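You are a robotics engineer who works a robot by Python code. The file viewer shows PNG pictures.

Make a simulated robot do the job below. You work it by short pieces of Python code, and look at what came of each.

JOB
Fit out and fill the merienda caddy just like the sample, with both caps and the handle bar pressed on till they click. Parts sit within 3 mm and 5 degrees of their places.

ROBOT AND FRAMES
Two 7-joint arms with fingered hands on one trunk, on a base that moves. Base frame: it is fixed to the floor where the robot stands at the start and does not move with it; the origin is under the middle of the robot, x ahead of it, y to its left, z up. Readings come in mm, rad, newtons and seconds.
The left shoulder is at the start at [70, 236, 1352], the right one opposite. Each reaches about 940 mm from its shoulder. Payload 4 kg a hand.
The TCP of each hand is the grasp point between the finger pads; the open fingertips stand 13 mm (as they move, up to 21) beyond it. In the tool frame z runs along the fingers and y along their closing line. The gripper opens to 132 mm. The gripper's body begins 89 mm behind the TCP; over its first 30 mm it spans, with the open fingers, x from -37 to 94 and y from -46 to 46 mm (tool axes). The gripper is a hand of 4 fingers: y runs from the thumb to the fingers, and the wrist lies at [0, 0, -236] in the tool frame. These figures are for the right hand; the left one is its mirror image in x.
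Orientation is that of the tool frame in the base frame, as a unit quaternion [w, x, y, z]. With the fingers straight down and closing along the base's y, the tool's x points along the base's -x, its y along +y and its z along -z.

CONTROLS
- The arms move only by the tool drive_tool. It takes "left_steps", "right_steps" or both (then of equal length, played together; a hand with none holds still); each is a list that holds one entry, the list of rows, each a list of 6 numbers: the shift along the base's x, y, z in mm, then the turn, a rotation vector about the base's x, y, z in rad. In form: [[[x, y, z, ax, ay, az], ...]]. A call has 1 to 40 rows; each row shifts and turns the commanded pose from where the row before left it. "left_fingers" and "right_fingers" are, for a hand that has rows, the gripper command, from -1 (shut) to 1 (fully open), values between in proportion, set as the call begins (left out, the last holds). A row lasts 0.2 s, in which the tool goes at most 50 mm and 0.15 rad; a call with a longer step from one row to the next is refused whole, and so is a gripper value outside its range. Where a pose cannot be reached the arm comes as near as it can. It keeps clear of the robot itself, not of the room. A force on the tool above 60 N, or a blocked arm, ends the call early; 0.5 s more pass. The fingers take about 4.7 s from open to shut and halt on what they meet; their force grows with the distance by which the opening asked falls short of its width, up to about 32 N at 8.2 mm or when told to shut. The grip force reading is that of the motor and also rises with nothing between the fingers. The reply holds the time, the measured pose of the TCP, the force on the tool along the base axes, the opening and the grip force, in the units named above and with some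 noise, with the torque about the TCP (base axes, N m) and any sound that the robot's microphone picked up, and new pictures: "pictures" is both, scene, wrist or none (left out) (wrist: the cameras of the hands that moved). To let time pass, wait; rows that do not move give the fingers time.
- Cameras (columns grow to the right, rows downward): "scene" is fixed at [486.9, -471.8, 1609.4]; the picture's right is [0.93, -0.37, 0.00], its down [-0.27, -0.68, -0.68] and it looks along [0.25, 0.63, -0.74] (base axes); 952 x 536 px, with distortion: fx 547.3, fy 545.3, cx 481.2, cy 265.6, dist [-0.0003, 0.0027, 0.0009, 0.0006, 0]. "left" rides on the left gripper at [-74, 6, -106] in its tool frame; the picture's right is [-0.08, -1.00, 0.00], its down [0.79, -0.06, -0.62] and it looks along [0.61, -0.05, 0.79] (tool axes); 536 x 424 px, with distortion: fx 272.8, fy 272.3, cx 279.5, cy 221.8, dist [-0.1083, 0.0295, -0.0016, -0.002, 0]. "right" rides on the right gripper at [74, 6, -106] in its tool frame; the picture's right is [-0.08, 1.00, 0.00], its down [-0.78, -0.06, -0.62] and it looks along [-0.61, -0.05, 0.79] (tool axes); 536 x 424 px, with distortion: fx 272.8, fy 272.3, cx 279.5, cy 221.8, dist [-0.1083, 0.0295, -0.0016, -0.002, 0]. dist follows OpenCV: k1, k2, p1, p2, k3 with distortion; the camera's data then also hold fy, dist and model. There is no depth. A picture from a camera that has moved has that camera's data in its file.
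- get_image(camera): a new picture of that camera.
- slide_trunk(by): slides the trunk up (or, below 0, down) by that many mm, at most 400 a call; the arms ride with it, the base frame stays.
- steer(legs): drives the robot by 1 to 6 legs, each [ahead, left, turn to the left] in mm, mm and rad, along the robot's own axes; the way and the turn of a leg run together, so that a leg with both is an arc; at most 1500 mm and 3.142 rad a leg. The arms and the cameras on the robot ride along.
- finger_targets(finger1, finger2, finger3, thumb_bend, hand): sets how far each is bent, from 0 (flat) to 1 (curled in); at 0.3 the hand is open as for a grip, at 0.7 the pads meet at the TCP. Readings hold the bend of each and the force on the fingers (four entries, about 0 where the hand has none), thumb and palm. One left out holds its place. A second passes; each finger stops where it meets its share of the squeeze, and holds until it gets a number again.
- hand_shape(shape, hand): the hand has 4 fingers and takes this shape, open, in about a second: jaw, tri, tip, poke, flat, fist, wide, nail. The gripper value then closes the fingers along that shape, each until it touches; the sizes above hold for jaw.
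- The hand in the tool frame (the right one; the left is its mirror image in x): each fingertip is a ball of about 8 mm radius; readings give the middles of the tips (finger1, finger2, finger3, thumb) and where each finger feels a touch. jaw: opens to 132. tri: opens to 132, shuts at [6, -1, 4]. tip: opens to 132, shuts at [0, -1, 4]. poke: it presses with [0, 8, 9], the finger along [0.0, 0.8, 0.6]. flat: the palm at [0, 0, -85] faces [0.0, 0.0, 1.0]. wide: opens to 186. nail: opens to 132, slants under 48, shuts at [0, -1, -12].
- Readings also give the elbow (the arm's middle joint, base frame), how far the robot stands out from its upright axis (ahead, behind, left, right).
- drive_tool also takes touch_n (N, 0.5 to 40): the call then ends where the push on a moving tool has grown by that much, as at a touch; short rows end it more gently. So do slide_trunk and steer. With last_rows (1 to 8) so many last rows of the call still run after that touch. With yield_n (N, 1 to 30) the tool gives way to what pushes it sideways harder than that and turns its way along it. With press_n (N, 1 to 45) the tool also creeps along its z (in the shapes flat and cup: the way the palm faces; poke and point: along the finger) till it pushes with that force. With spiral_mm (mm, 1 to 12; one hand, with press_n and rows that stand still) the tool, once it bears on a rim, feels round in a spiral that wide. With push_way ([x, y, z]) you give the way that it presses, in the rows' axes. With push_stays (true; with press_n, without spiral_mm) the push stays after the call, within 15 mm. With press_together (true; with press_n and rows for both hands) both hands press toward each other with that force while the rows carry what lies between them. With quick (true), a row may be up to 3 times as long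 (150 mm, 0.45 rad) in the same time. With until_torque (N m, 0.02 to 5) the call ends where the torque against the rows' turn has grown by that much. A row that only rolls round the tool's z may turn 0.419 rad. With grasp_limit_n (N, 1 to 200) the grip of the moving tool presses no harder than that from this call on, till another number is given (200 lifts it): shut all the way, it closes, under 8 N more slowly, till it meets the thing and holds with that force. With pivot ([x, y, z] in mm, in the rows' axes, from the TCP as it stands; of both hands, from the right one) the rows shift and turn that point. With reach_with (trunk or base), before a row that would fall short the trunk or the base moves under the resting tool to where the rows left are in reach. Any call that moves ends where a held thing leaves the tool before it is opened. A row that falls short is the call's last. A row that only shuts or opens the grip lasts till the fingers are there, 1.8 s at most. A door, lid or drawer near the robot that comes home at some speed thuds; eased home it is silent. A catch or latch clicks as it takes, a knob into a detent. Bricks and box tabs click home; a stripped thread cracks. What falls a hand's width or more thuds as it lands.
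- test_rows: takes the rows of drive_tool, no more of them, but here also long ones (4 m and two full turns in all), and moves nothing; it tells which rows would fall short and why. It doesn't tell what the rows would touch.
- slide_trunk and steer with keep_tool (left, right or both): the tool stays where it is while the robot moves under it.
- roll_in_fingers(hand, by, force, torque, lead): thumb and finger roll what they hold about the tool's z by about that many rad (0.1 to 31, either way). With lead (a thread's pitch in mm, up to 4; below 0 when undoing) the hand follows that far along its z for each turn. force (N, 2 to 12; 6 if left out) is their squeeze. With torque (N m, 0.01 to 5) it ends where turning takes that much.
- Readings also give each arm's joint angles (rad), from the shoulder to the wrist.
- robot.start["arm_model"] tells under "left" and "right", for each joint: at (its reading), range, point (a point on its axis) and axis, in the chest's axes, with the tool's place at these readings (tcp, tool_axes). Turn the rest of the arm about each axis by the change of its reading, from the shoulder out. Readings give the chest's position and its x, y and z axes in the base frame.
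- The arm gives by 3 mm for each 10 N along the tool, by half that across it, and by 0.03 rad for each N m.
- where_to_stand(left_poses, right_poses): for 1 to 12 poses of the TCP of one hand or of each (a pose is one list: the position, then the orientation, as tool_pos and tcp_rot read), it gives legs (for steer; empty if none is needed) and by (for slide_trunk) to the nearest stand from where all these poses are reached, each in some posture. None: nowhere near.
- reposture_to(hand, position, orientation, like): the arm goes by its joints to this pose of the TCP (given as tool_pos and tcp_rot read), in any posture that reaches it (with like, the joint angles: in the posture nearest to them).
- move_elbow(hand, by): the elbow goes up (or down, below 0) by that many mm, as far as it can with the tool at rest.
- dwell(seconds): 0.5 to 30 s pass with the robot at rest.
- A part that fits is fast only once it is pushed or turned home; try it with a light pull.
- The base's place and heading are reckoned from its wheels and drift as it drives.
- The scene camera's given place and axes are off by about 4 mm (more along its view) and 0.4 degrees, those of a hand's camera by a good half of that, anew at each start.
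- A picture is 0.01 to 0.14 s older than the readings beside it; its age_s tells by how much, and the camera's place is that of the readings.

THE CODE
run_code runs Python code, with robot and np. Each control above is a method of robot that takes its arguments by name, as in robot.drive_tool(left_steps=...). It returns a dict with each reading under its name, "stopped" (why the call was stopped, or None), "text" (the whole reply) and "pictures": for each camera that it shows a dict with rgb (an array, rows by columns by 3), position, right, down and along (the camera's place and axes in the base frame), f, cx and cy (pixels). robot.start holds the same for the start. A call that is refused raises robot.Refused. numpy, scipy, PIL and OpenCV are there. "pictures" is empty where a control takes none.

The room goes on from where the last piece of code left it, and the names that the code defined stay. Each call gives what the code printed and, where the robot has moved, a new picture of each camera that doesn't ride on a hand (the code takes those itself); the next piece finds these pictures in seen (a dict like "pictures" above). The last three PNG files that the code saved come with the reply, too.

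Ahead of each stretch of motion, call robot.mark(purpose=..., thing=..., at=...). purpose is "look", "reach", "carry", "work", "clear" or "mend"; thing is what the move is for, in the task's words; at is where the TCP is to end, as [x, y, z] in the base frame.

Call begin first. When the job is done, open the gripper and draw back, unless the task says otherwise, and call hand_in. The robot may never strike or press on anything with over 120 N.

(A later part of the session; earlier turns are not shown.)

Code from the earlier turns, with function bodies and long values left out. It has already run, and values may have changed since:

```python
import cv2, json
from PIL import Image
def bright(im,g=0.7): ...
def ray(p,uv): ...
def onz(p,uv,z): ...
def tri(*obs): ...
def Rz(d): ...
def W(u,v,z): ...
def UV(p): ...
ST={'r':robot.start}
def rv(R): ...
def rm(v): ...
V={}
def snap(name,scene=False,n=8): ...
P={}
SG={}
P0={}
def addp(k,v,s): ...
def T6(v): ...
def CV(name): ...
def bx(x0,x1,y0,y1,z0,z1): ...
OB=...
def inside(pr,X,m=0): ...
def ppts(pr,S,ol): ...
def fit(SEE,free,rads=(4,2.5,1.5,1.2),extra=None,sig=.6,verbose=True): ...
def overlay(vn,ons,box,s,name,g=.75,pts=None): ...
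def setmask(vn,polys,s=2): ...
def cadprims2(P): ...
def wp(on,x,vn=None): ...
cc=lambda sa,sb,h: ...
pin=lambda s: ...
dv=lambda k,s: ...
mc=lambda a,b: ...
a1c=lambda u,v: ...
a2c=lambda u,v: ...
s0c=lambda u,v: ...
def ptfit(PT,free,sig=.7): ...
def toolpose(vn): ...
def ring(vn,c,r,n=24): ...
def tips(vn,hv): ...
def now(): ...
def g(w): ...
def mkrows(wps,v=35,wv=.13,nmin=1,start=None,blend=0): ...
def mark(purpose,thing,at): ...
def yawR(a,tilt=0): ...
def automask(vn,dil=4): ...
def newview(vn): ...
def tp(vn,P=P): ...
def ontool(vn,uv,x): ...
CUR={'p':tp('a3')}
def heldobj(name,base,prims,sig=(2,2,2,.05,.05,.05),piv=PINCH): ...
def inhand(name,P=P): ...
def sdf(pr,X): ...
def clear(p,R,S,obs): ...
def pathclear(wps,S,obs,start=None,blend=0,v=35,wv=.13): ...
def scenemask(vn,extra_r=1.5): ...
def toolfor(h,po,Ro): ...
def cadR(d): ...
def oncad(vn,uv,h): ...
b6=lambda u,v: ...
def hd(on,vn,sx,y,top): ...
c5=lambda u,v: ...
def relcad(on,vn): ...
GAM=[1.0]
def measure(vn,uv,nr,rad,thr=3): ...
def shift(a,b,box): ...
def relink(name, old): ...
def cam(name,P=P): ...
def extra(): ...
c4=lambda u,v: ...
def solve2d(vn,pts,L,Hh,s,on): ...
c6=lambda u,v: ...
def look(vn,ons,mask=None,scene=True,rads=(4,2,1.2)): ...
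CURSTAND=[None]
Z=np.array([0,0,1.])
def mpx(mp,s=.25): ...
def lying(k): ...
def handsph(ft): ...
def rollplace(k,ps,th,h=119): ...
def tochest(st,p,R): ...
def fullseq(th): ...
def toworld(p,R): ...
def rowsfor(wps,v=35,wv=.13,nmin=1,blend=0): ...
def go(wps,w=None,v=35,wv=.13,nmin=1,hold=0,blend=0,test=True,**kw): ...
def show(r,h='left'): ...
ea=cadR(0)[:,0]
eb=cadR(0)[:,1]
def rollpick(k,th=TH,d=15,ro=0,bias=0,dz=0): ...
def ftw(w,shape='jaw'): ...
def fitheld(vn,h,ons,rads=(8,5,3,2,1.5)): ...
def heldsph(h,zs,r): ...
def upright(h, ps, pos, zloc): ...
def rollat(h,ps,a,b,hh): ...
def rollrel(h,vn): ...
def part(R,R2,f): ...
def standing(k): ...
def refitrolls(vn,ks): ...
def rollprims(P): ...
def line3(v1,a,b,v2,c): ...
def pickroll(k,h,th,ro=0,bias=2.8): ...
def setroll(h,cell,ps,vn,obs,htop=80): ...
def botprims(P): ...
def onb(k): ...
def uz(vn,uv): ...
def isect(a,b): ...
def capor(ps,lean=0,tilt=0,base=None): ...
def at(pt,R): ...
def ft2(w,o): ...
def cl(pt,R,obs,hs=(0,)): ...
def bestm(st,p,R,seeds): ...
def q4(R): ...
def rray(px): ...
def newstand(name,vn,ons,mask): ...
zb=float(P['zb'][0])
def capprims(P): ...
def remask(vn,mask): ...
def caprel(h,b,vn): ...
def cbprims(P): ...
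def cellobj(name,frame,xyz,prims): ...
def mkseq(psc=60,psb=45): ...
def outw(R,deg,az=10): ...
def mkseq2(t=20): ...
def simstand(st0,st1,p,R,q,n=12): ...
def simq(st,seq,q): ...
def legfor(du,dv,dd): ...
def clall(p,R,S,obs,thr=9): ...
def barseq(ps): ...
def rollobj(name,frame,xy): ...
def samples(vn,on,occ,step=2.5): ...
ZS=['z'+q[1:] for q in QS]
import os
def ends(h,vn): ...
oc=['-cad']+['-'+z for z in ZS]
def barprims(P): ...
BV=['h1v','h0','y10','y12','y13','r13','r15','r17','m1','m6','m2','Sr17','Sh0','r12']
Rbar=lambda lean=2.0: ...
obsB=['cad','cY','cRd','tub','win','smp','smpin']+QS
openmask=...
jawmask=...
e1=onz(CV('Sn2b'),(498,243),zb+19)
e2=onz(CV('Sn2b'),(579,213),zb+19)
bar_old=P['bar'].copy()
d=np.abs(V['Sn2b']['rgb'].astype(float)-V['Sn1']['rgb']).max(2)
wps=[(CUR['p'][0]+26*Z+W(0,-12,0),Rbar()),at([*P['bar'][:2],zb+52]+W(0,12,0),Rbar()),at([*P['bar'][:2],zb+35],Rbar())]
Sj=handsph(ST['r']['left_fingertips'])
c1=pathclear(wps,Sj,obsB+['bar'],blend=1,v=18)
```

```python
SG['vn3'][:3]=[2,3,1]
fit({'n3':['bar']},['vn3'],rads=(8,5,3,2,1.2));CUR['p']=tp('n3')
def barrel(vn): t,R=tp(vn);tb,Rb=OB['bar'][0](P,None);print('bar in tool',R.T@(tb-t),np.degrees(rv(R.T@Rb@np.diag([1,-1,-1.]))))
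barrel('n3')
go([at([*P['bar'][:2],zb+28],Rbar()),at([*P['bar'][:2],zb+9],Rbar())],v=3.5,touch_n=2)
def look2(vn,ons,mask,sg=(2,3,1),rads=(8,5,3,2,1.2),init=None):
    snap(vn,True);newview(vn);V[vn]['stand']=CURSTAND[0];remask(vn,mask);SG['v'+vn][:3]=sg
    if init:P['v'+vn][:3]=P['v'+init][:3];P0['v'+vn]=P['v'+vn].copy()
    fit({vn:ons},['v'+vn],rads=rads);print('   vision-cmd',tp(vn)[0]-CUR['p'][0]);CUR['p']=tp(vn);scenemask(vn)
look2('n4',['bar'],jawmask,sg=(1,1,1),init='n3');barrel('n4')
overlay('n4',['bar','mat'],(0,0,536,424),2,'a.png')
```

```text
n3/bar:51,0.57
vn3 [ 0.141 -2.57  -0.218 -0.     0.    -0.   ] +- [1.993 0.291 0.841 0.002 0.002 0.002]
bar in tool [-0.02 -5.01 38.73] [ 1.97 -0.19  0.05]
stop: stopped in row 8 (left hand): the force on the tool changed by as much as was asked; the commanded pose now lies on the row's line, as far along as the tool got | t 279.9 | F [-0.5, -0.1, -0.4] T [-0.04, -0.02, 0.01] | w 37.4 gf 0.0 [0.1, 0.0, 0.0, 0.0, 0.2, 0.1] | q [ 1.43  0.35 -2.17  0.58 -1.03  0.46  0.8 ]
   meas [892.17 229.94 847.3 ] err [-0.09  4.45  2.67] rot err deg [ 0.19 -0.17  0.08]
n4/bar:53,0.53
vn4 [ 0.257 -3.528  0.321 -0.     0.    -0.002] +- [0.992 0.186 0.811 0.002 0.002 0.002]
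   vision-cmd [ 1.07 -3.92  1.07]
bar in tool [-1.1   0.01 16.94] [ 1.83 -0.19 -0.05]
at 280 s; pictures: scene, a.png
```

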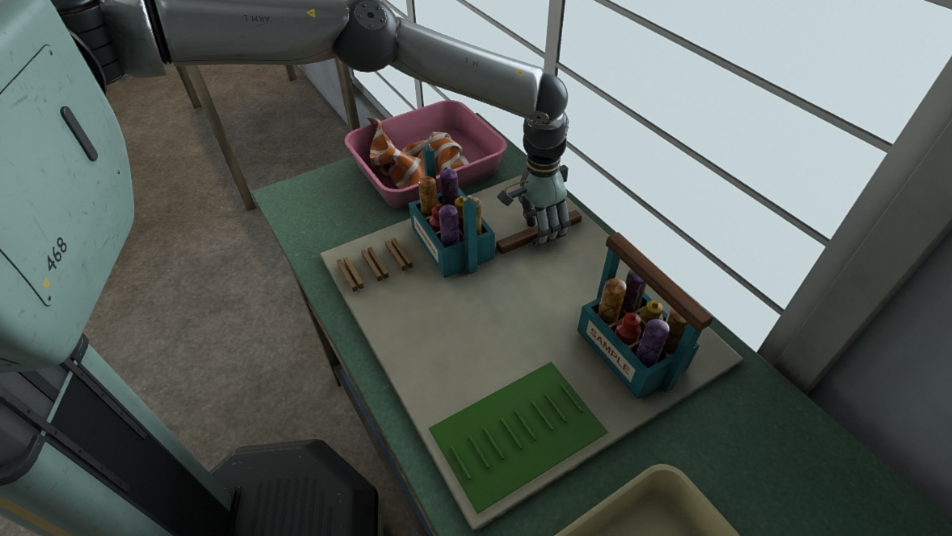

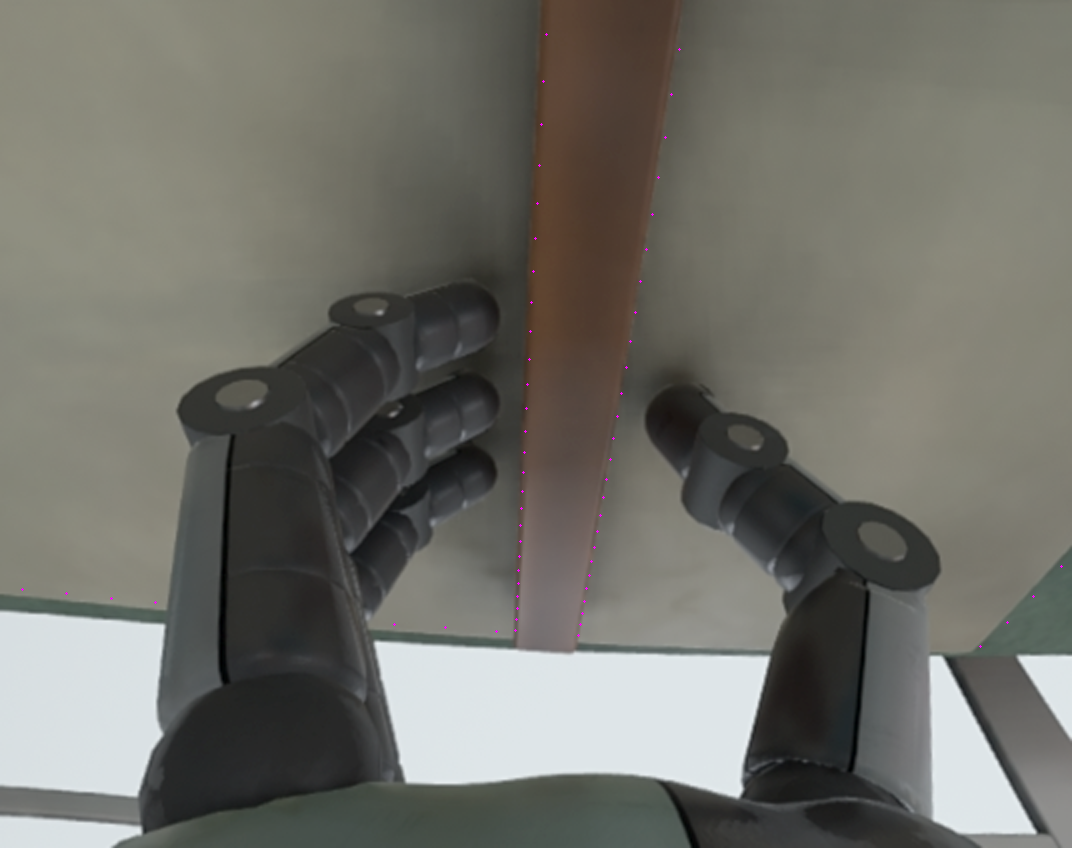

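```python
r=go([],w=0,hold=2,grasp_limit_n=30);print(r['left_fingertips'])
snap('n5',True);newview('n5');V['n5']['stand']=CURSTAND[0];P['vn5']=P['vn4'].copy()
overlay('n5',['bar','mat'],(0,0,536,424),2,'a.png')
a_=[cv2.resize(bright(V[v]['rgb'],.75)[290:345,240:310],None,fx=8,fy=8,interpolation=cv2.INTER_CUBIC) for v in ('n4','n5')]
b_=[cv2.resize(bright(V[v]['rgb'],.6)[200:270,485:597],None,fx=5,fy=5,interpolation=cv2.INTER_CUBIC) for v in ('Sn4','Sn5')]
Image.fromarray(np.vstack([np.hstack(a_),np.hstack(b_)])).save('b.png')
```

```text
stop:  | t 281.8 | F [0.3, 0.4, -1.3] T [0.0, 0.0, 0.0] | w 19.7 gf 29.6 [9.1, 8.9, 9.0, 0.0, 27.0, 0.1] | q [ 1.43  0.35 -2.17  0.58 -1.03  0.46  0.8 ]
   extra {'left_mean force': [-0.09, -0.11, 0.11], 'left_touch': [[-23.1, 11.2, 4.3], [0.3, 10.3, 4.3], [23.0, 9.8, 4.8], [-0.5, -11.4, 2.5]]}
   meas [892.24 229.94 847.11] err [-1.    3.92 -1.26] rot err deg [-0.05 -0.02  0.11]
[[-23.1, 16.0, 4.8], [0.3, 16.3, 5.4], [22.9, 16.4, 4.7], [-0.3, -16.6, 2.5]]
at 282 s; pictures: scene, a.png, b.png
```

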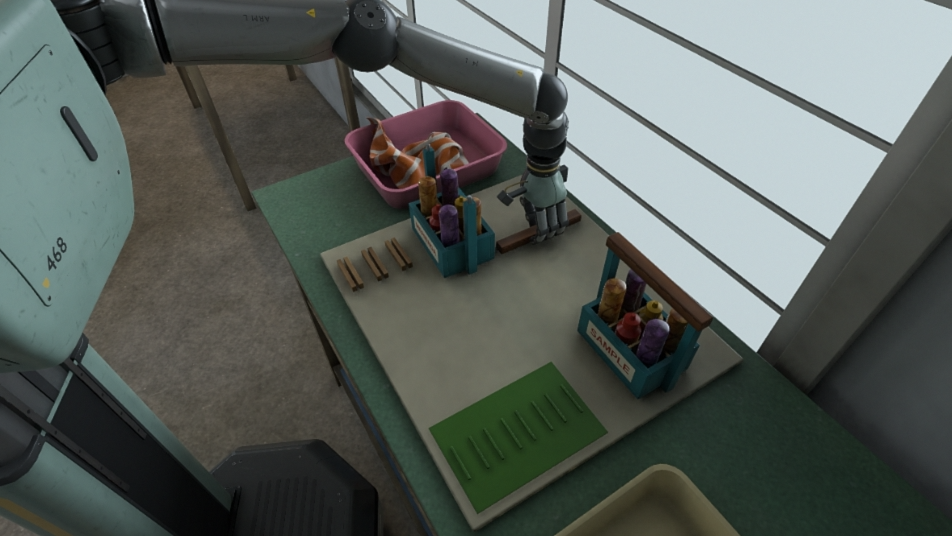

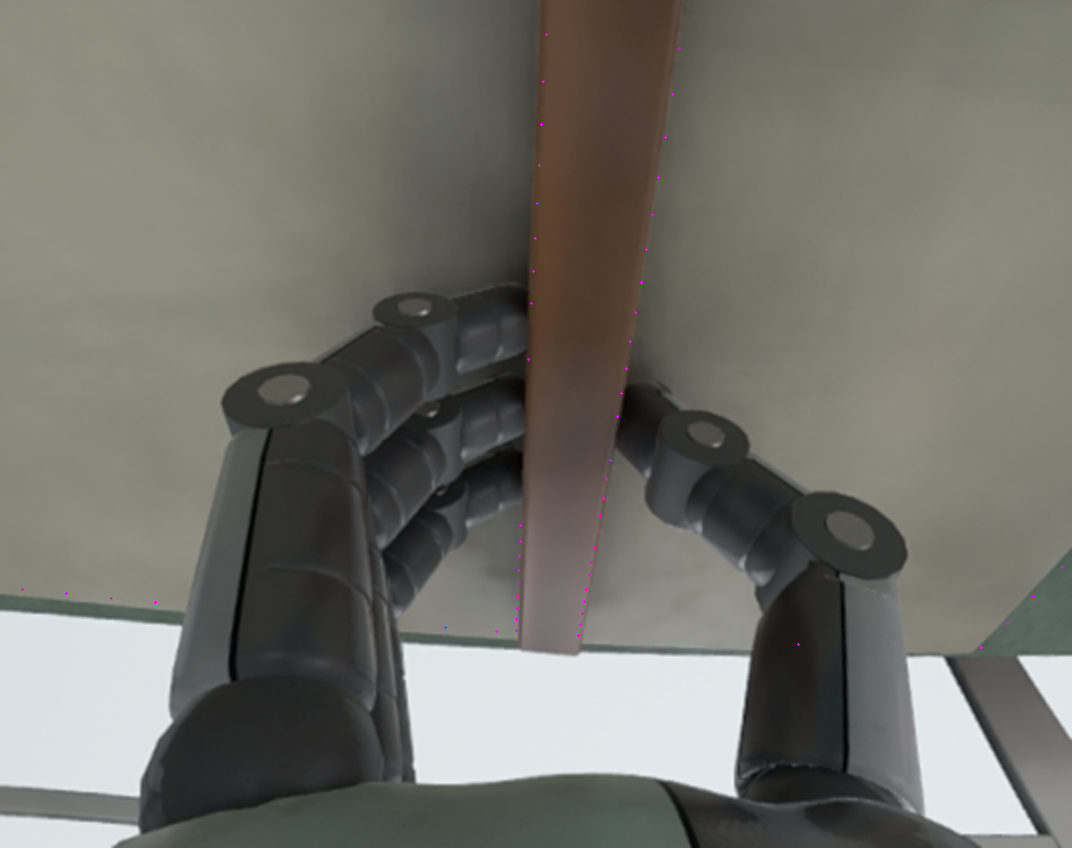

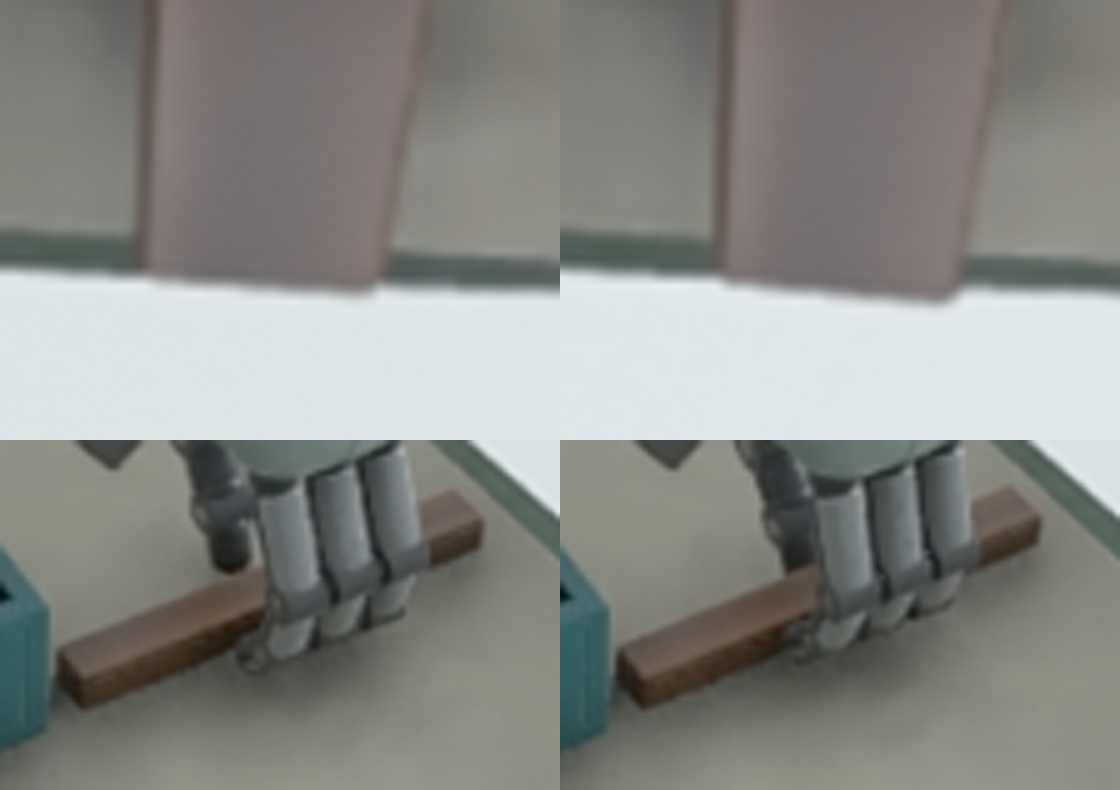

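```python
bodym=[(130,848),(140,760),(400,765),(620,760),(960,790),(1010,848)]
barmask=[[(215,400),(260,352),(320,352),(370,290),(532,276),(530,510),(470,535),(412,620),(420,800),(135,800)],[(618,380),(665,372),(750,425),(915,540),(930,800),(730,800),(750,600),(640,510),(608,440)],bodym]
def plainmask(vn,m): setmask(vn,m)
plainmask('n4',jawmask+[bodym]);plainmask('n3',jawmask+[bodym]);plainmask('n5',barmask)
addp('bard2',[96,10.6,15,18.5],[.01,.5,.01,.01])
fit({'n4':['bar'],'n3':['bar']},['vn4','vn3','bard2'],rads=(4,2,1.2));barrel('n4');barrel('n3')
t,R=tp('n4');tb,Rb=OB['bar'][0](P,None)
heldobj('hb0',(R.T@(tb-t),R.T@Rb),barprims,sig=(.1,1,.5,.06,.003,.02))
fit({'n4':['hb0']},['hb0'],rads=(3,2,1.2))
heldobj('hb',(R.T@(tb-t),R.T@Rb),barprims,sig=(.1,1,.5,.06,.003,.02))
fit({'n5':['hb']},['hb'],rads=(4,3,2,1.2))
a,Ra=inhand('hb');print(a,np.degrees(rv(Ra@np.diag([1,-1,-1.]))))
overlay('n5',['hb'],(235,260,325,345),9,'a.png')
```

```text
n4/bar:62,0.39 n3/bar:57,0.31
vn4 [-1.028 -3.642 -1.86  -0.     0.001 -0.002] +- [0.828 0.156 0.515 0.002 0.002 0.001]
vn3 [-1.667 -3.442 -0.897 -0.     0.    -0.001] +- [1.094 0.23  0.775 0.002 0.002 0.002]
bard2 [96.     9.824 15.    18.5  ] +- [0.01 0.09 0.01 0.01]
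bar in tool [ 0.21  0.12 14.76] [ 1.83 -0.14 -0.04]
bar in tool [ 1.89 -5.63 38.04] [ 1.97 -0.17  0.02]
n4/hb0:61,0.32
hb0 [ 0.001  0.019 -0.042 -0.003  0.    -0.001] +- [0.099 0.198 0.264 0.025 0.003 0.001]
n5/hb:52,0.26
hb [ 0.012 -0.794 -0.417  0.017  0.002 -0.01 ] +- [0.099 0.206 0.267 0.025 0.003 0.001]
[ 0.24 -0.85 14.35] [ 2.79 -0.06 -0.61]
at 282 s; pictures: a.png
```

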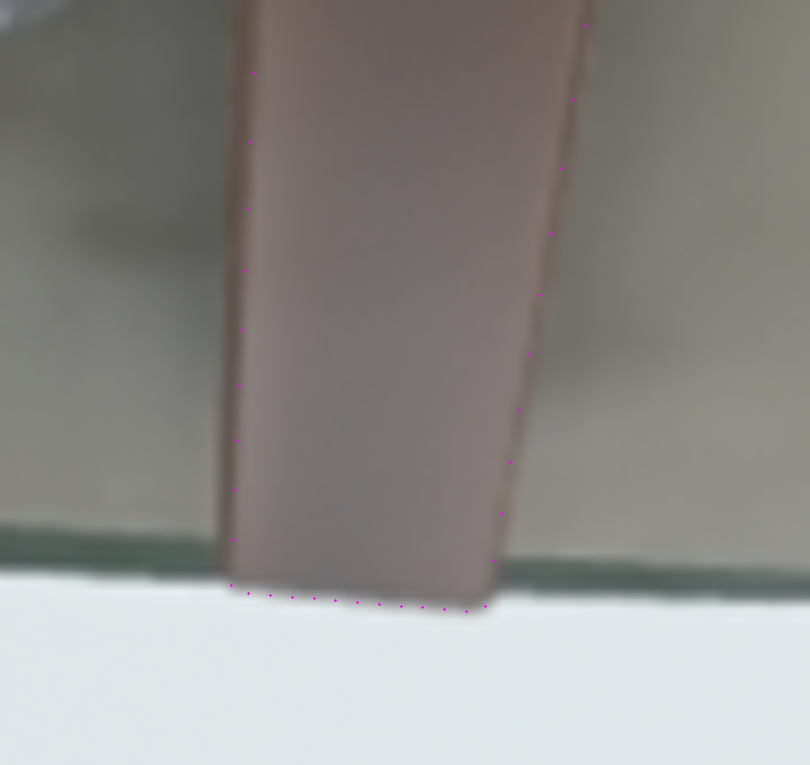

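```python
addp('bard3',[96.2,11,15,95.3,9.8,18.5],[1.5,.4,1.5,1.5,.4,1.5])
def barprims(P): l,w,h,l2,w2,H=P['bard3'];return [bx(-l,l,-w,w,0,h),bx(-l2,l2,-w2,w2,h,H)]
addp('barO',bar_old,[3,3,.02]);addp('barOz',[0],[.7]);OB['barO']=(lambda P,v:T6([*P['barO'][:2],P['zb'][0]+P['barOz'][0],0,0,P['barO'][2]]),barprims)
addp('sb2',[0,0,173.7],[1,1,.7]);OB['sb2']=(lambda P,vn:(OB['smp'][0](P,vn)[0]+OB['smp'][0](P,vn)[1]@P['sb2'],OB['smp'][0](P,vn)[1]@Rz(90)),barprims)
OB['bar']=(OB['bar'][0],barprims)
SEE={vn:['barO']+oc for vn in BV+['n1']}
for vn in ['h1v','r17','Sr17','Sh0']:SEE[vn]=SEE[vn]+['sb2','-smp']
SEE.update({'n4':['bar'],'n3':['bar'],'n2b':['bar']})
fit(SEE,['barO','barOz','sb2','bard3','vn4','vn3','vn2b'],rads=(1.5,1.2,1,1))
barrel('n4')
ims=[]
for vn,box,o in [('r17',(456,320,536,410),['sb2']),('y13',(340,80,420,170),['barO']+oc),('n4',(240,255,320,345),['bar']),('h1v',(360,85,410,141),['sb2']),('r12',(0,0,100,112),['barO']+oc),('h1v',(486,85,536,141),['sb2'])]:
    overlay(vn,o,box,480/(box[2]-box[0]),'t.png',g=.6);ims.append(np.array(Image.open('t.png').resize((480,540))))
os.remove('t.png');Image.fromarray(np.vstack([np.hstack(ims[:3]),np.hstack(ims[3:])])).save('a.png')
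```

```text
h1v/barO:139,0.18 h1v/sb2:197,0.28 h0/barO:168,0.37 y10/barO:195,0.24 y12/barO:154,0.24 y13/barO:141,0.27 r13/barO:96,0.23 r15/barO:77,0.33 r17/barO:106,0.17 r17/sb2:83,0.27 m1/barO:126,0.17 m6/barO:127,0.25 m2/barO:97,0.37 Sr17/barO:153,0.28 Sr17/sb2:181,0.26 Sh0/barO:153,0.27 Sh0/sb2:180,0.23 r12/barO:66,0.93 n1/barO:128,0.33 n4/bar:112,0.34 n3/bar:124,0.40 n2b/bar:31,0.09
barO [887.564 308.239   0.142] +- [0.093 0.034 0.001]
barOz [-3.766] +- [0.138]
sb2 [ -0.174   0.317 173.717] +- [0.137 0.155 0.175]
bard3 [96.225 10.451 19.31  96.159 10.37  19.334] +- [0.091 0.034 0.133 0.1   0.037 0.13 ]
vn4 [-0.133 -3.164 -1.57  -0.     0.     0.001] +- [0.751 0.147 0.462 0.002 0.002 0.001]
vn3 [-1.323 -2.911 -0.207 -0.     0.001 -0.002] +- [0.969 0.21  0.673 0.002 0.002 0.002]
vn2b [ 0.299 -2.367  1.321 -0.001 -0.    -0.   ] +- [0.993 0.382 0.526 0.002 0.002 0.002]
bar in tool [-0.75  0.47 15.06] [ 1.83 -0.17  0.15]
at 282 s; pictures: a.png
```

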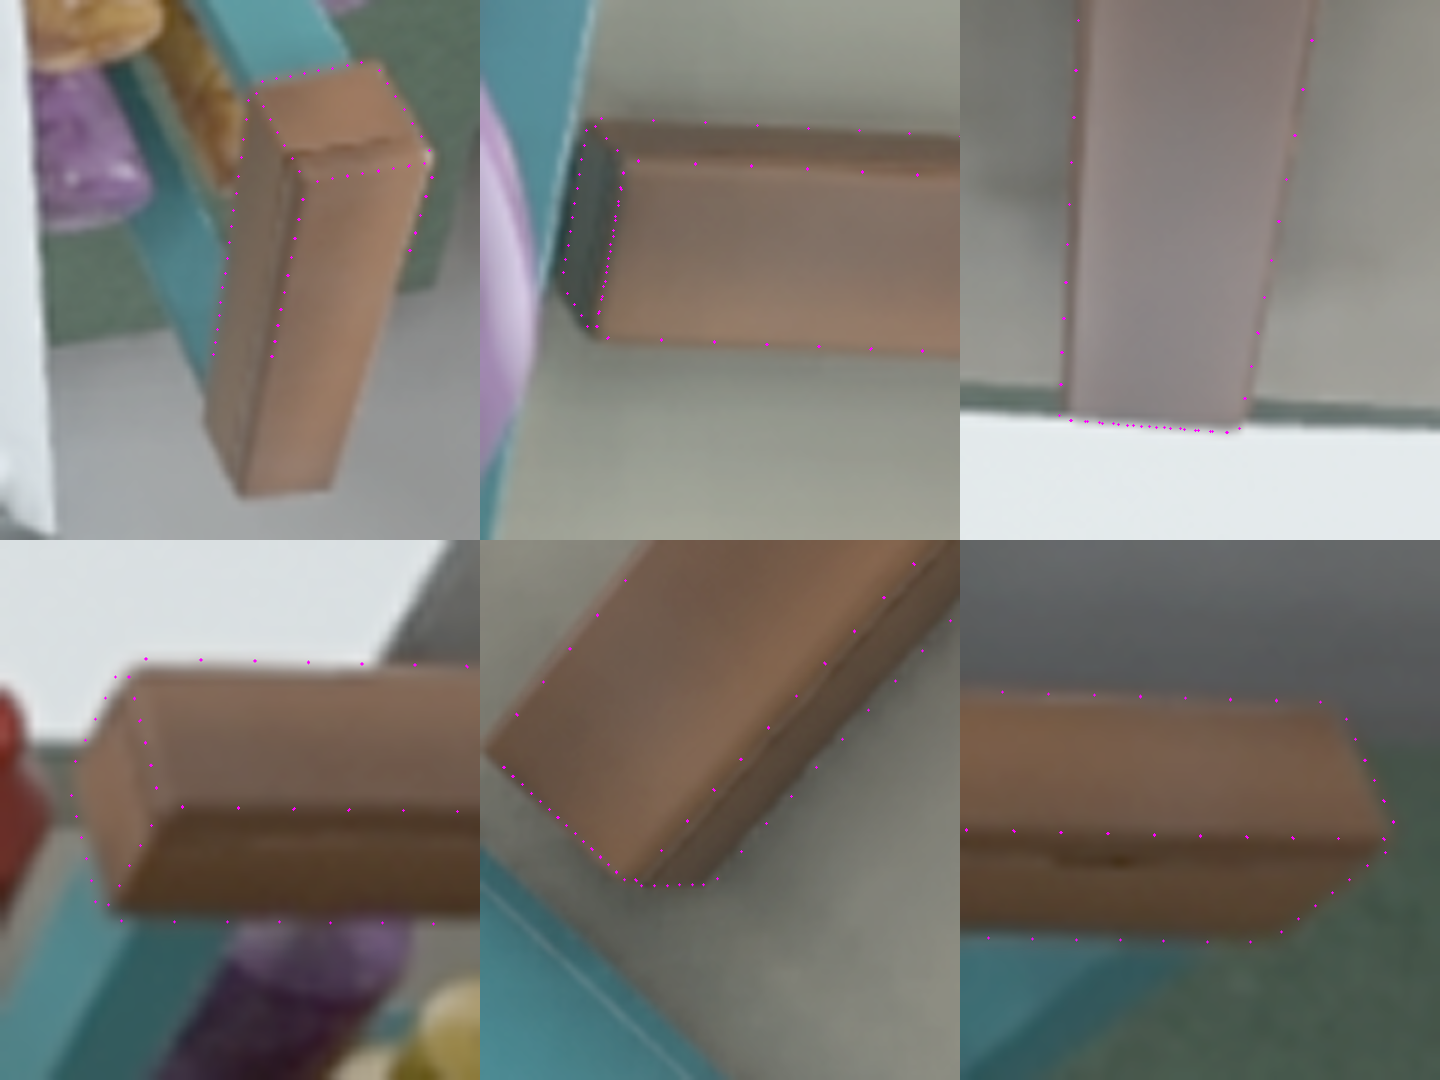

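```python
ts,Rs=OB['smp'][0](P,None)
for n_,px in [('bl',(247,88)),('br',(378,62)),('sl',(290,160)),('sr',(422,132)),('tl',(303,183)),('tr',(432,160))]:
    o,d=ray(CV('r17'),(456+px[0]/6-.5,320+px[1]/6-.5));o=Rs.T@(o-ts);d=Rs.T@d;print(n_,o+d*(96.2-o[1])/d[1])
for n_,a_,b_ in [('bl',(247,88),(118,375)),('tl',(303,183),(163,275)),('br',(378,62),(77,225))]:
    X,e=tri((CV('r17'),(456+a_[0]/6-.5,320+a_[1]/6-.5)),(CV('h1v'),(360+b_[0]/9.6-.5,85+b_[1]/9.64-.5)));print(n_,Rs.T@(X-ts),e)
to,Ro=T6([*P['barO'][:2],zb,0,0,P['barO'][2]])
X,e=tri((CV('y13'),(340+(597-480)/6-.5,80+338/6-.5)),(CV('r12'),((632-480)/4.8-.5,(880-540)/4.82-.5)));print('top near -v',Ro.T@(X-to),e)
X,e=tri((CV('y13'),(340+(622-480)/6-.5,80+160/6-.5)),(CV('r12'),((484-480)/4.8-.5,(750-540)/4.82-.5)));print('top near +v',Ro.T@(X-to),e)
Image.fromarray(cv2.resize(bright(V['r17']['rgb'],.7)[325:365,488:536],None,fx=22,fy=22,interpolation=cv2.INTER_CUBIC)).save('a.png')
```

```text
bl [-11.55  96.2  174.22]
br [ 10.96  96.2  173.97]
sl [-11.   96.2 188.5]
sr [ 10.95  96.2  187.57]
tl [-10.95  96.2  192.82]
tr [  9.84  96.2  192.53]
bl [-10.67  94.59 173.94] [0.63 0.63]
tl [-11.11  96.24 192.7 ] [0.19 0.19]
br [ 11.55  95.24 173.82] [0.39 0.39]
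top near -v [-95.66 -10.23  15.43] [0.35 0.35]
top near +v [-96.45  10.61  15.44] [0.24 0.24]
at 282 s; pictures: a.png
```

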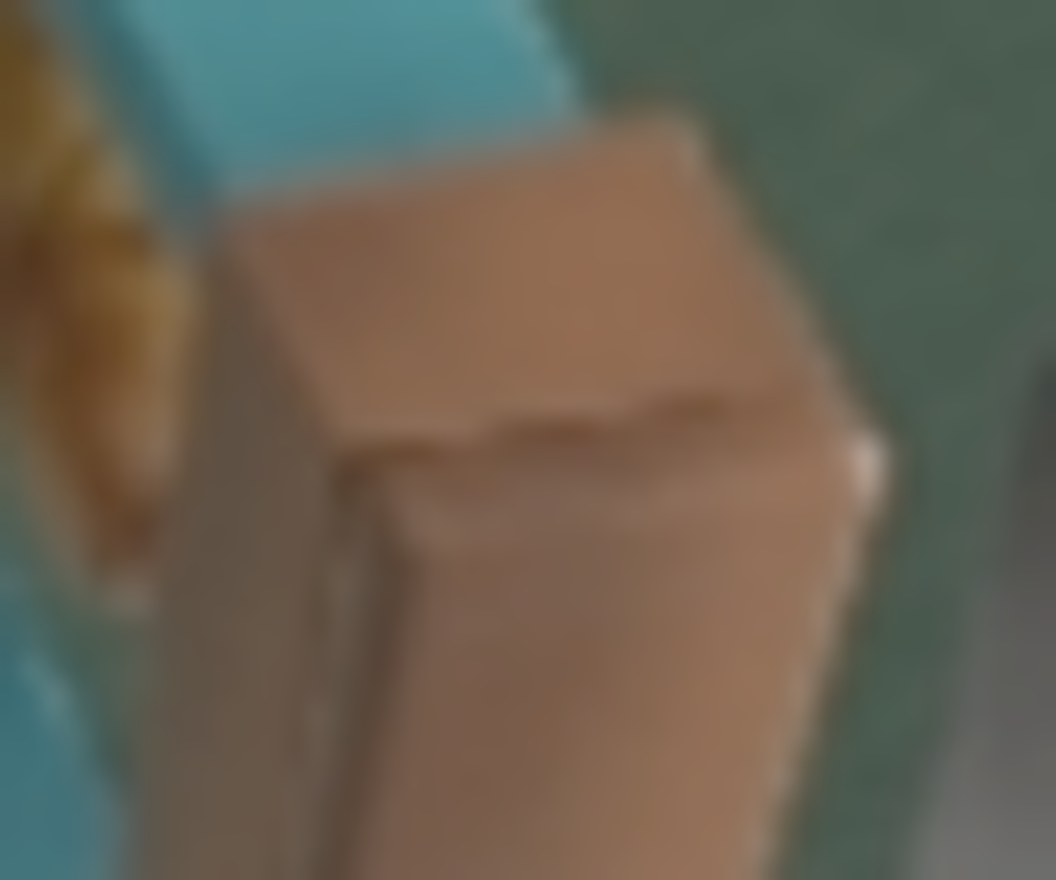

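```python
tb,Rb=OB['bar'][0](P,None)
keep=P['vn2b'].copy()
for dy in (-2.3,-3.3,-4.3):
    P['vn2b']=np.array([0,dy,0,0,0,0.])
    out=[]
    for n_,px,y in [('far top',176,-10.7),('near top',438,10.3),('seam',468,11),('bottom',556,11)]:
        o,d=ray(CV('n2b'),(30+px/5-.5,49.5));o=Rb.T@(o-tb);d=Rb.T@d;out.append((n_,round((o+d*(y-o[1])/d[1])[2],1)))
    print(dy,out)
P['vn2b']=keep
for v in ('n4','n5'):
  for row in (30,100,290):
    im=V[v]['rgb'].astype(float)[row-2:row+3].mean(0);c=im[:,0]-im[:,1]
    xs=np.where(c[235:360]>5)[0]+235;x0,x1=xs[0],xs[-1];print(v,row,x0,np.round(c[x0-2:x0+5]),x1,np.round(c[x1-4:x1+3]))
a_=[cv2.resize(bright(V[v]['rgb'],.6)[y:y+30,x:x+40],None,fx=16,fy=16,interpolation=cv2.INTER_CUBIC) for v,x,y in (('Sh0',527,182),('Sn2b',549,204))]
Image.fromarray(np.hstack(a_)).save('a.png')
```

```text
-2.3 [('far top', np.float64(17.5)), ('near top', np.float64(17.2)), ('seam', np.float64(14.1)), ('bottom', np.float64(-0.6))]
-3.3 [('far top', np.float64(18.8)), ('near top', np.float64(19.0)), ('seam', np.float64(15.9)), ('bottom', np.float64(1.5))]
-4.3 [('far top', np.float64(20.2)), ('near top', np.float64(20.7)), ('seam', np.float64(17.7)), ('bottom', np.float64(3.5))]
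n4 30 268 [ 1.  3.  7. 13. 17. 19. 20.] 337 [17. 17. 15. 12.  7.  4.  2.]
n4 100 265 [ 1.  3.  8. 14. 19. 21. 23.] 326 [18. 18. 17. 13.  8.  4.  2.]
n4 290 258 [ 1.  5.  9. 12. 12. 11. 11.] 294 [12. 13. 13. 10.  7.  3.  2.]
n5 30 268 [ 1.  3.  8. 14. 18. 20. 21.] 338 [17. 16. 14.  9.  5.  3.  3.]
n5 100 265 [ 1.  2.  6. 12. 18. 21. 23.] 327 [18. 19. 17. 13.  7.  4.  3.]
n5 290 260 [ 0.  3.  9. 13. 14. 12. 12.] 296 [12. 13. 14. 13.  9.  4.  2.]
at 282 s; pictures: a.png
```

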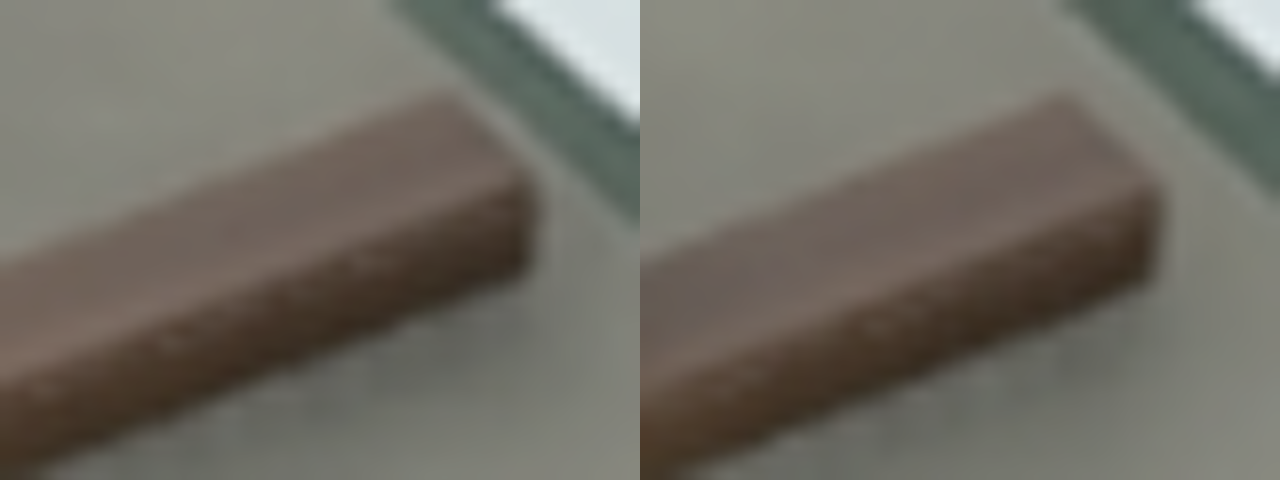

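```python
addp('bard4',[96,11,18.3],[.01,.01,.01])
def barprims(P): l,w,H=P['bard4'];return [bx(-l,l,-w,w,0,H)]
def chroma(vn):
    im=V[vn]['rgb'].astype(np.float32);c=np.clip(.25+(im[...,0]-im[...,1])/60,0,1);V[vn]['lin']=np.repeat(c[...,None],3,2).astype(np.float32);V[vn]['gam']=GAM[0]
def unchroma(vn): V[vn]['gam']=None
heldobj('hb',(np.array([.3,-.8,14.4]),rm(np.radians([3.6,-.1,-.6]))@np.diag([1,-1,-1.])),barprims,sig=(1.5,1,.7,.008,.003,.02))
chroma('n5');fit({'n5':['hb']},['hb'],rads=(3,2,1.2));unchroma('n5')
a,Ra=inhand('hb');print(a,np.degrees(rv(Ra@np.diag([1,-1,-1.]))))
def barat(h,ab=(0,0),o='hb'): return toolfor(o,wp('cad',[*ab,h]),cadR(-90))
Sj=handsph(ST['r']['left_fingertips']);Sbar=np.array([[*(a+Ra@[x,0,9]),13,7] for x in np.linspace(-88,88,15)])
p,R=CUR['p'];T=barat(199)
wps=[(p+25*Z+3*ea,R),(p+110*Z+W(-5,20,0),part(R,T[1],.45)),(barat(222,(85,-10))[0],part(R,T[1],.9)),barat(220,(5,0)),T]
c1=pathclear(wps,np.vstack([Sj,Sbar]),obsB,blend=1,v=25);print(c1,np.degrees(rv(T[1]@R.T)));assert c1[0]>7
mark('carry','handle bar',barat(174)[0])
go(wps,blend=1,v=25)
CB=['cad','smp','-smpin','divs','cY','cRd']+ZS
snap('n6',True);newview('n6');V['n6']['stand']=CURSTAND[0];plainmask('n6',barmask)
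fit({'n6':CB+['-hb']},['vn6'],rads=(8,5,3,2,1.2));print(tp('n6')[0]-CUR['p'][0]);CUR['p']=tp('n6');scenemask('n6')
def holes(o,vn): t,R=OB[o][0](P,vn);tc,Rc=OB['cad'][0](P,None);print(o,'L',Rc.T@(t+R@[-84.2,0,0]-tc)-[0,84.2,0],'R',Rc.T@(t+R@[84.2,0,0]-tc)+[0,84.2,0],'roll',round(np.degrees((Rc.T@R)[0,2]),2))
holes('hb','n6')
overlay('n6',CB+['hb'],(0,0,536,424),2,'a.png');overlay('Sn6',['cad','hb']+['-'+z for z in ZS],(405,115,505,225),10,'b.png')
```

```text
n5/hb:54,0.20
hb [ 1.167  0.263  0.66   0.     0.001 -0.005] +- [0.846 0.11  0.473 0.008 0.003 0.001]
[ 1.47 -0.54 15.06] [ 3.62 -0.06 -0.91]
(7.9, 'held', 'cad', 7, 16) [ -1.48   1.33 -91.75]
stop:  | t 285.6 | F [-0.3, 0.5, -0.1] T [-0.02, 0.0, -0.02] | w 19.5 gf 30.0 [9.4, 8.8, 8.9, 0.0, 27.1, 0.0] | q [ 2.1   0.89 -2.24  1.8  -1.28  0.32 -0.37]
   extra {'left_touch': [[-22.9, 10.9, 5.6], [-1.1, 11.4, 3.5], [24.1, 9.5, 5.6], [0.1, -11.1, 3.0]]}
   meas [ 717.05  274.26 1043.79] err [-2.59  4.33 -1.7 ] rot err deg [ 0.11  0.47 -0.19]
n6/cad:165,0.26 n6/smp:186,0.16 n6/divs:5,0.53 n6/cY:104,0.15 n6/cRd:60,0.18 n6/zRR:19,0.13 n6/zRL:55,0.32 n6/zFL:47,0.43
vn6 [-0.698 -1.263 -0.626  0.002  0.    -0.003] +- [0.163 0.102 0.17  0.001 0.001 0.   ]
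[-2.49  3.83 -2.4 ]
hb L [ -1.68   4.15 196.97] R [ -2.7    4.15 196.22] roll 0.47
at 286 s; pictures: scene, a.png, b.png
```

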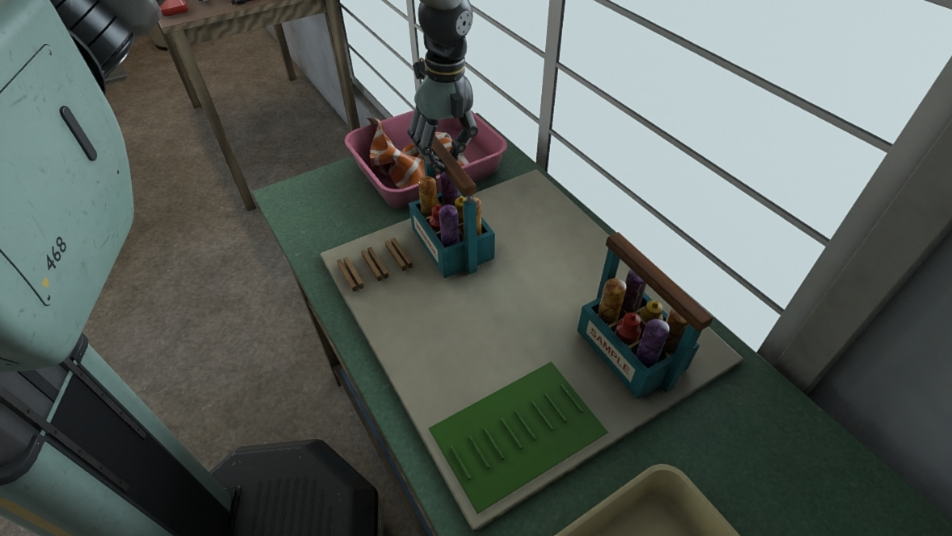

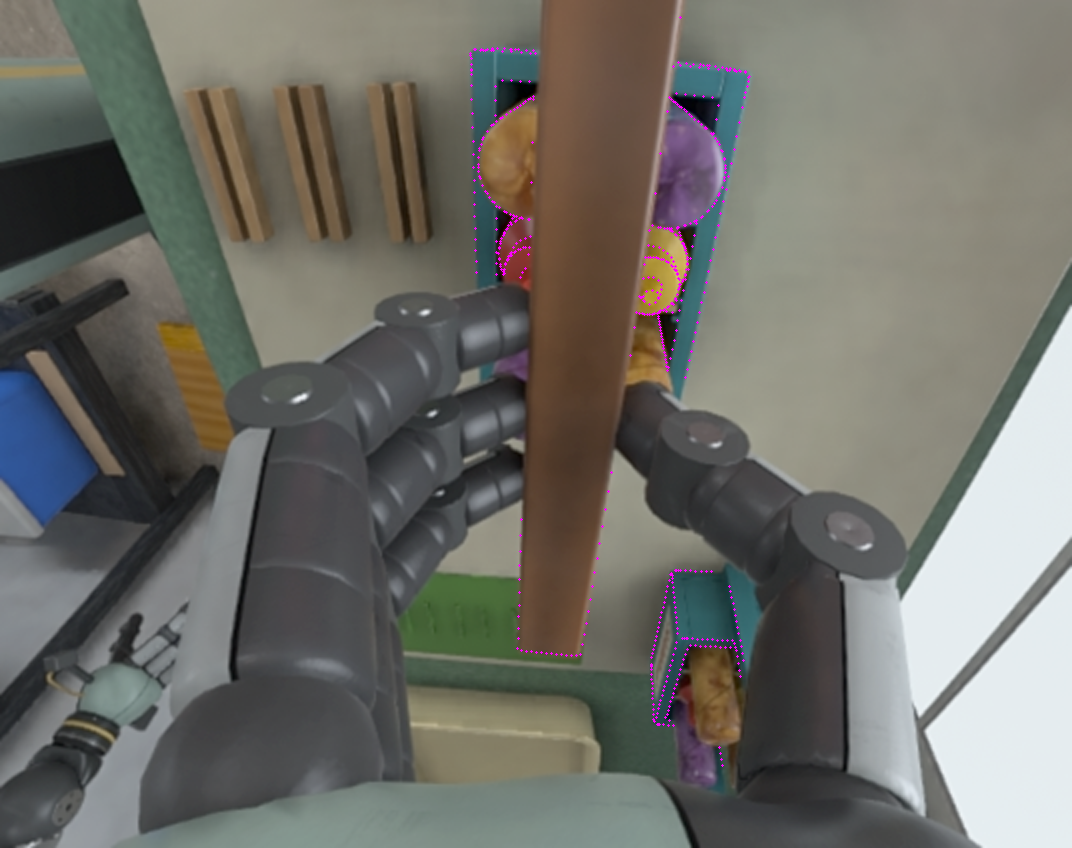

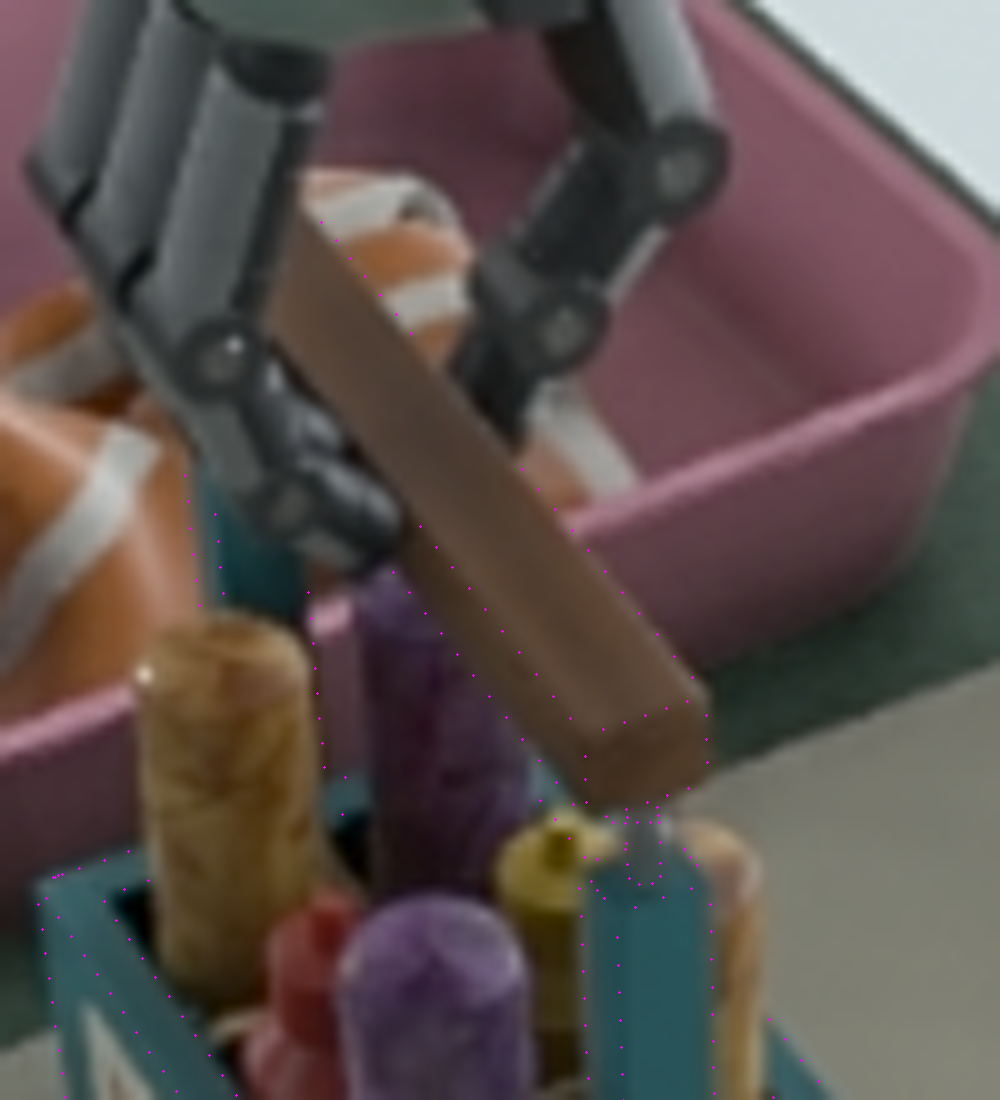

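```python
chroma('n5');fit({'n5':['hb'],'Sn6':['hb']},['hb'],rads=(2,1.2));holes('hb','n6')
relink('hb2','hb');SG['hb2']=np.array([.3,.5,.3,.005,.005,.01]);V['n6']['mask0']=V['n6']['mask'].copy();V['n6']['mask'][45:200]=True;chroma('n6');fit({'n6':['hb2']},['hb2'],rads=(2,1.2));unchroma('n6');V['n6']['mask']=V['n6']['mask0'];holes('hb2','n6')
def lookb(vn):
    snap(vn,True);newview(vn);V[vn]['stand']=CURSTAND[0];plainmask(vn,barmask)
    fit({vn:CB+['-hb']},['v'+vn],rads=(6,4,2,1.2));print(tp(vn)[0]-CUR['p'][0]);CUR['p']=tp(vn);scenemask(vn);holes('hb',vn)
go([barat(194.5),barat(191)],v=3)
lookb('n7')
overlay('Sn7',['cad','hb']+['-'+z for z in ZS],(405,115,505,225),10,'b.png')
```

```text
n5/hb:54,0.19 Sn6/hb:55,0.23
hb [ 1.429  0.223  0.822  0.     0.001 -0.006] +- [0.362 0.093 0.293 0.008 0.003 0.001]
hb L [ -1.68   3.88 196.77] R [ -2.66   3.89 196.09] roll 0.47
n6/hb2:41,0.23
hb2 [ 0.133  0.04  -0.088  0.     0.004  0.003] +- [0.285 0.113 0.257 0.005 0.003 0.002]
hb2 L [ -1.47   3.71 196.53] R [ -2.95   3.71 196.53] roll 0.46
stop:  | t 286.6 | F [-0.1, 0.2, 0.4] T [0.03, 0.03, -0.01] | w 19.5 gf 29.5 [9.4, 8.8, 9.0, 0.0, 27.0, 0.0] | q [ 2.09  0.89 -2.24  1.8  -1.27  0.31 -0.36]
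   extra {'left_touch': [[-23.4, 11.0, 4.8], [0.5, 11.2, 4.4], [22.8, 10.1, 3.5], [-0.3, -10.2, 3.2]]}
   meas [ 720.58  271.29 1039.03] err [0.99 1.11 1.37] rot err deg [-0.02 -0.01  0.24]
n7/cad:174,0.26 n7/smp:198,0.16 n7/divs:10,0.34 n7/cY:99,0.17 n7/cRd:78,0.13 n7/zRR:21,0.18 n7/zRL:50,0.49 n7/zFL:53,0.39
vn7 [-1.697 -1.509 -0.105  0.001  0.    -0.001] +- [0.151 0.094 0.161 0.001 0.001 0.   ]
[ 0.2  -0.42  1.03]
hb L [ -0.07  -0.43 192.06] R [  0.38  -0.43 192.01] roll 0.01
at 287 s; pictures: scene, b.png
```

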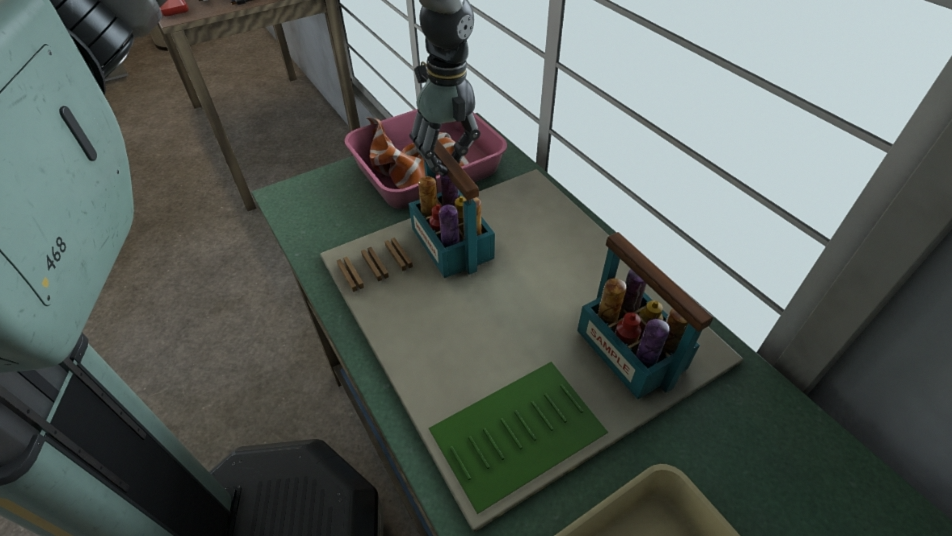

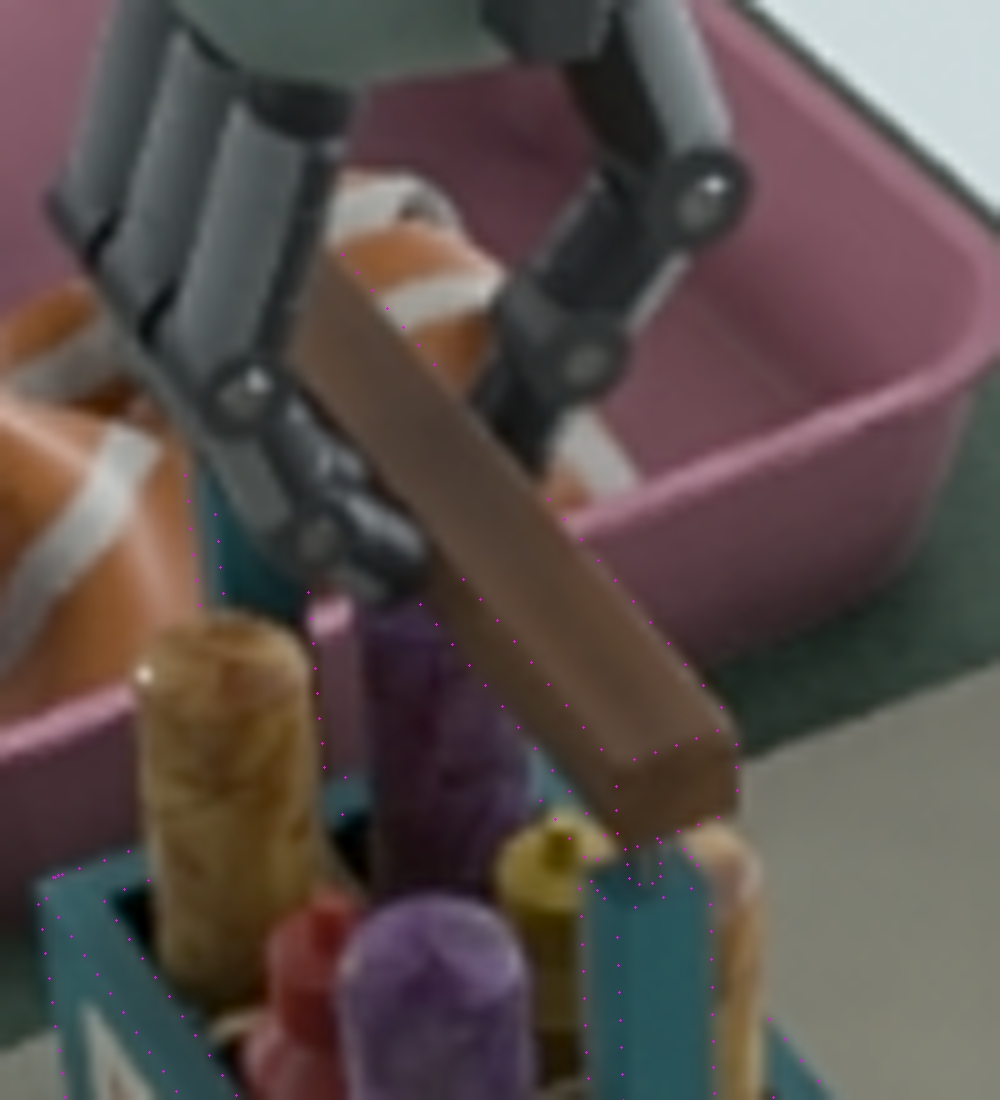

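```python
p,R=CUR['p']
go([(p+.3*eb-3*Z,R),(p+.3*eb-19*Z,R)],v=2,touch_n=3)
lookb('n8')
overlay('n8',CB+['hb'],(0,0,536,424),2,'a.png')
overlay('Sn8',['cad','hb']+['-'+z for z in ZS],(405,115,505,225),10,'b.png')
```

```text
stop: stopped in row 10 (left hand): the force on the tool changed by as much as was asked; the commanded pose now lies on the row's line, as far along as the tool got | t 289.1 | F [0.5, 0.5, 0.6] T [0.03, -0.02, 0.04] | w 19.5 gf 30.3 [9.8, 8.8, 9.1, 0.0, 28.3, 0.1] | q [ 2.05  0.89 -2.24  1.79 -1.24  0.29 -0.36]
   extra {'left_touch': [[-22.9, 10.7, 4.5], [0.0, 9.7, 4.3], [23.4, 9.9, 4.1], [-0.3, -10.9, 2.8]]}
   meas [ 720.19  271.83 1023.08] err [0.44 1.76 3.38] rot err deg [-0.03  0.01  0.22]
n8/cad:173,0.32 n8/smp:197,0.17 n8/divs:7,0.52 n8/cY:112,0.12 n8/cRd:62,0.16 n8/zRR:19,0.09 n8/zRL:57,0.39 n8/zFL:57,0.33
vn8 [-1.697 -0.593 -0.699  0.001  0.002 -0.003] +- [0.128 0.079 0.139 0.001 0.001 0.   ]
[-0.99 -1.2  -0.69]
hb L [ -0.65   0.49 175.79] R [ -0.08   0.49 175.67] roll 0.13
at 289 s; pictures: scene, a.png, b.png
```

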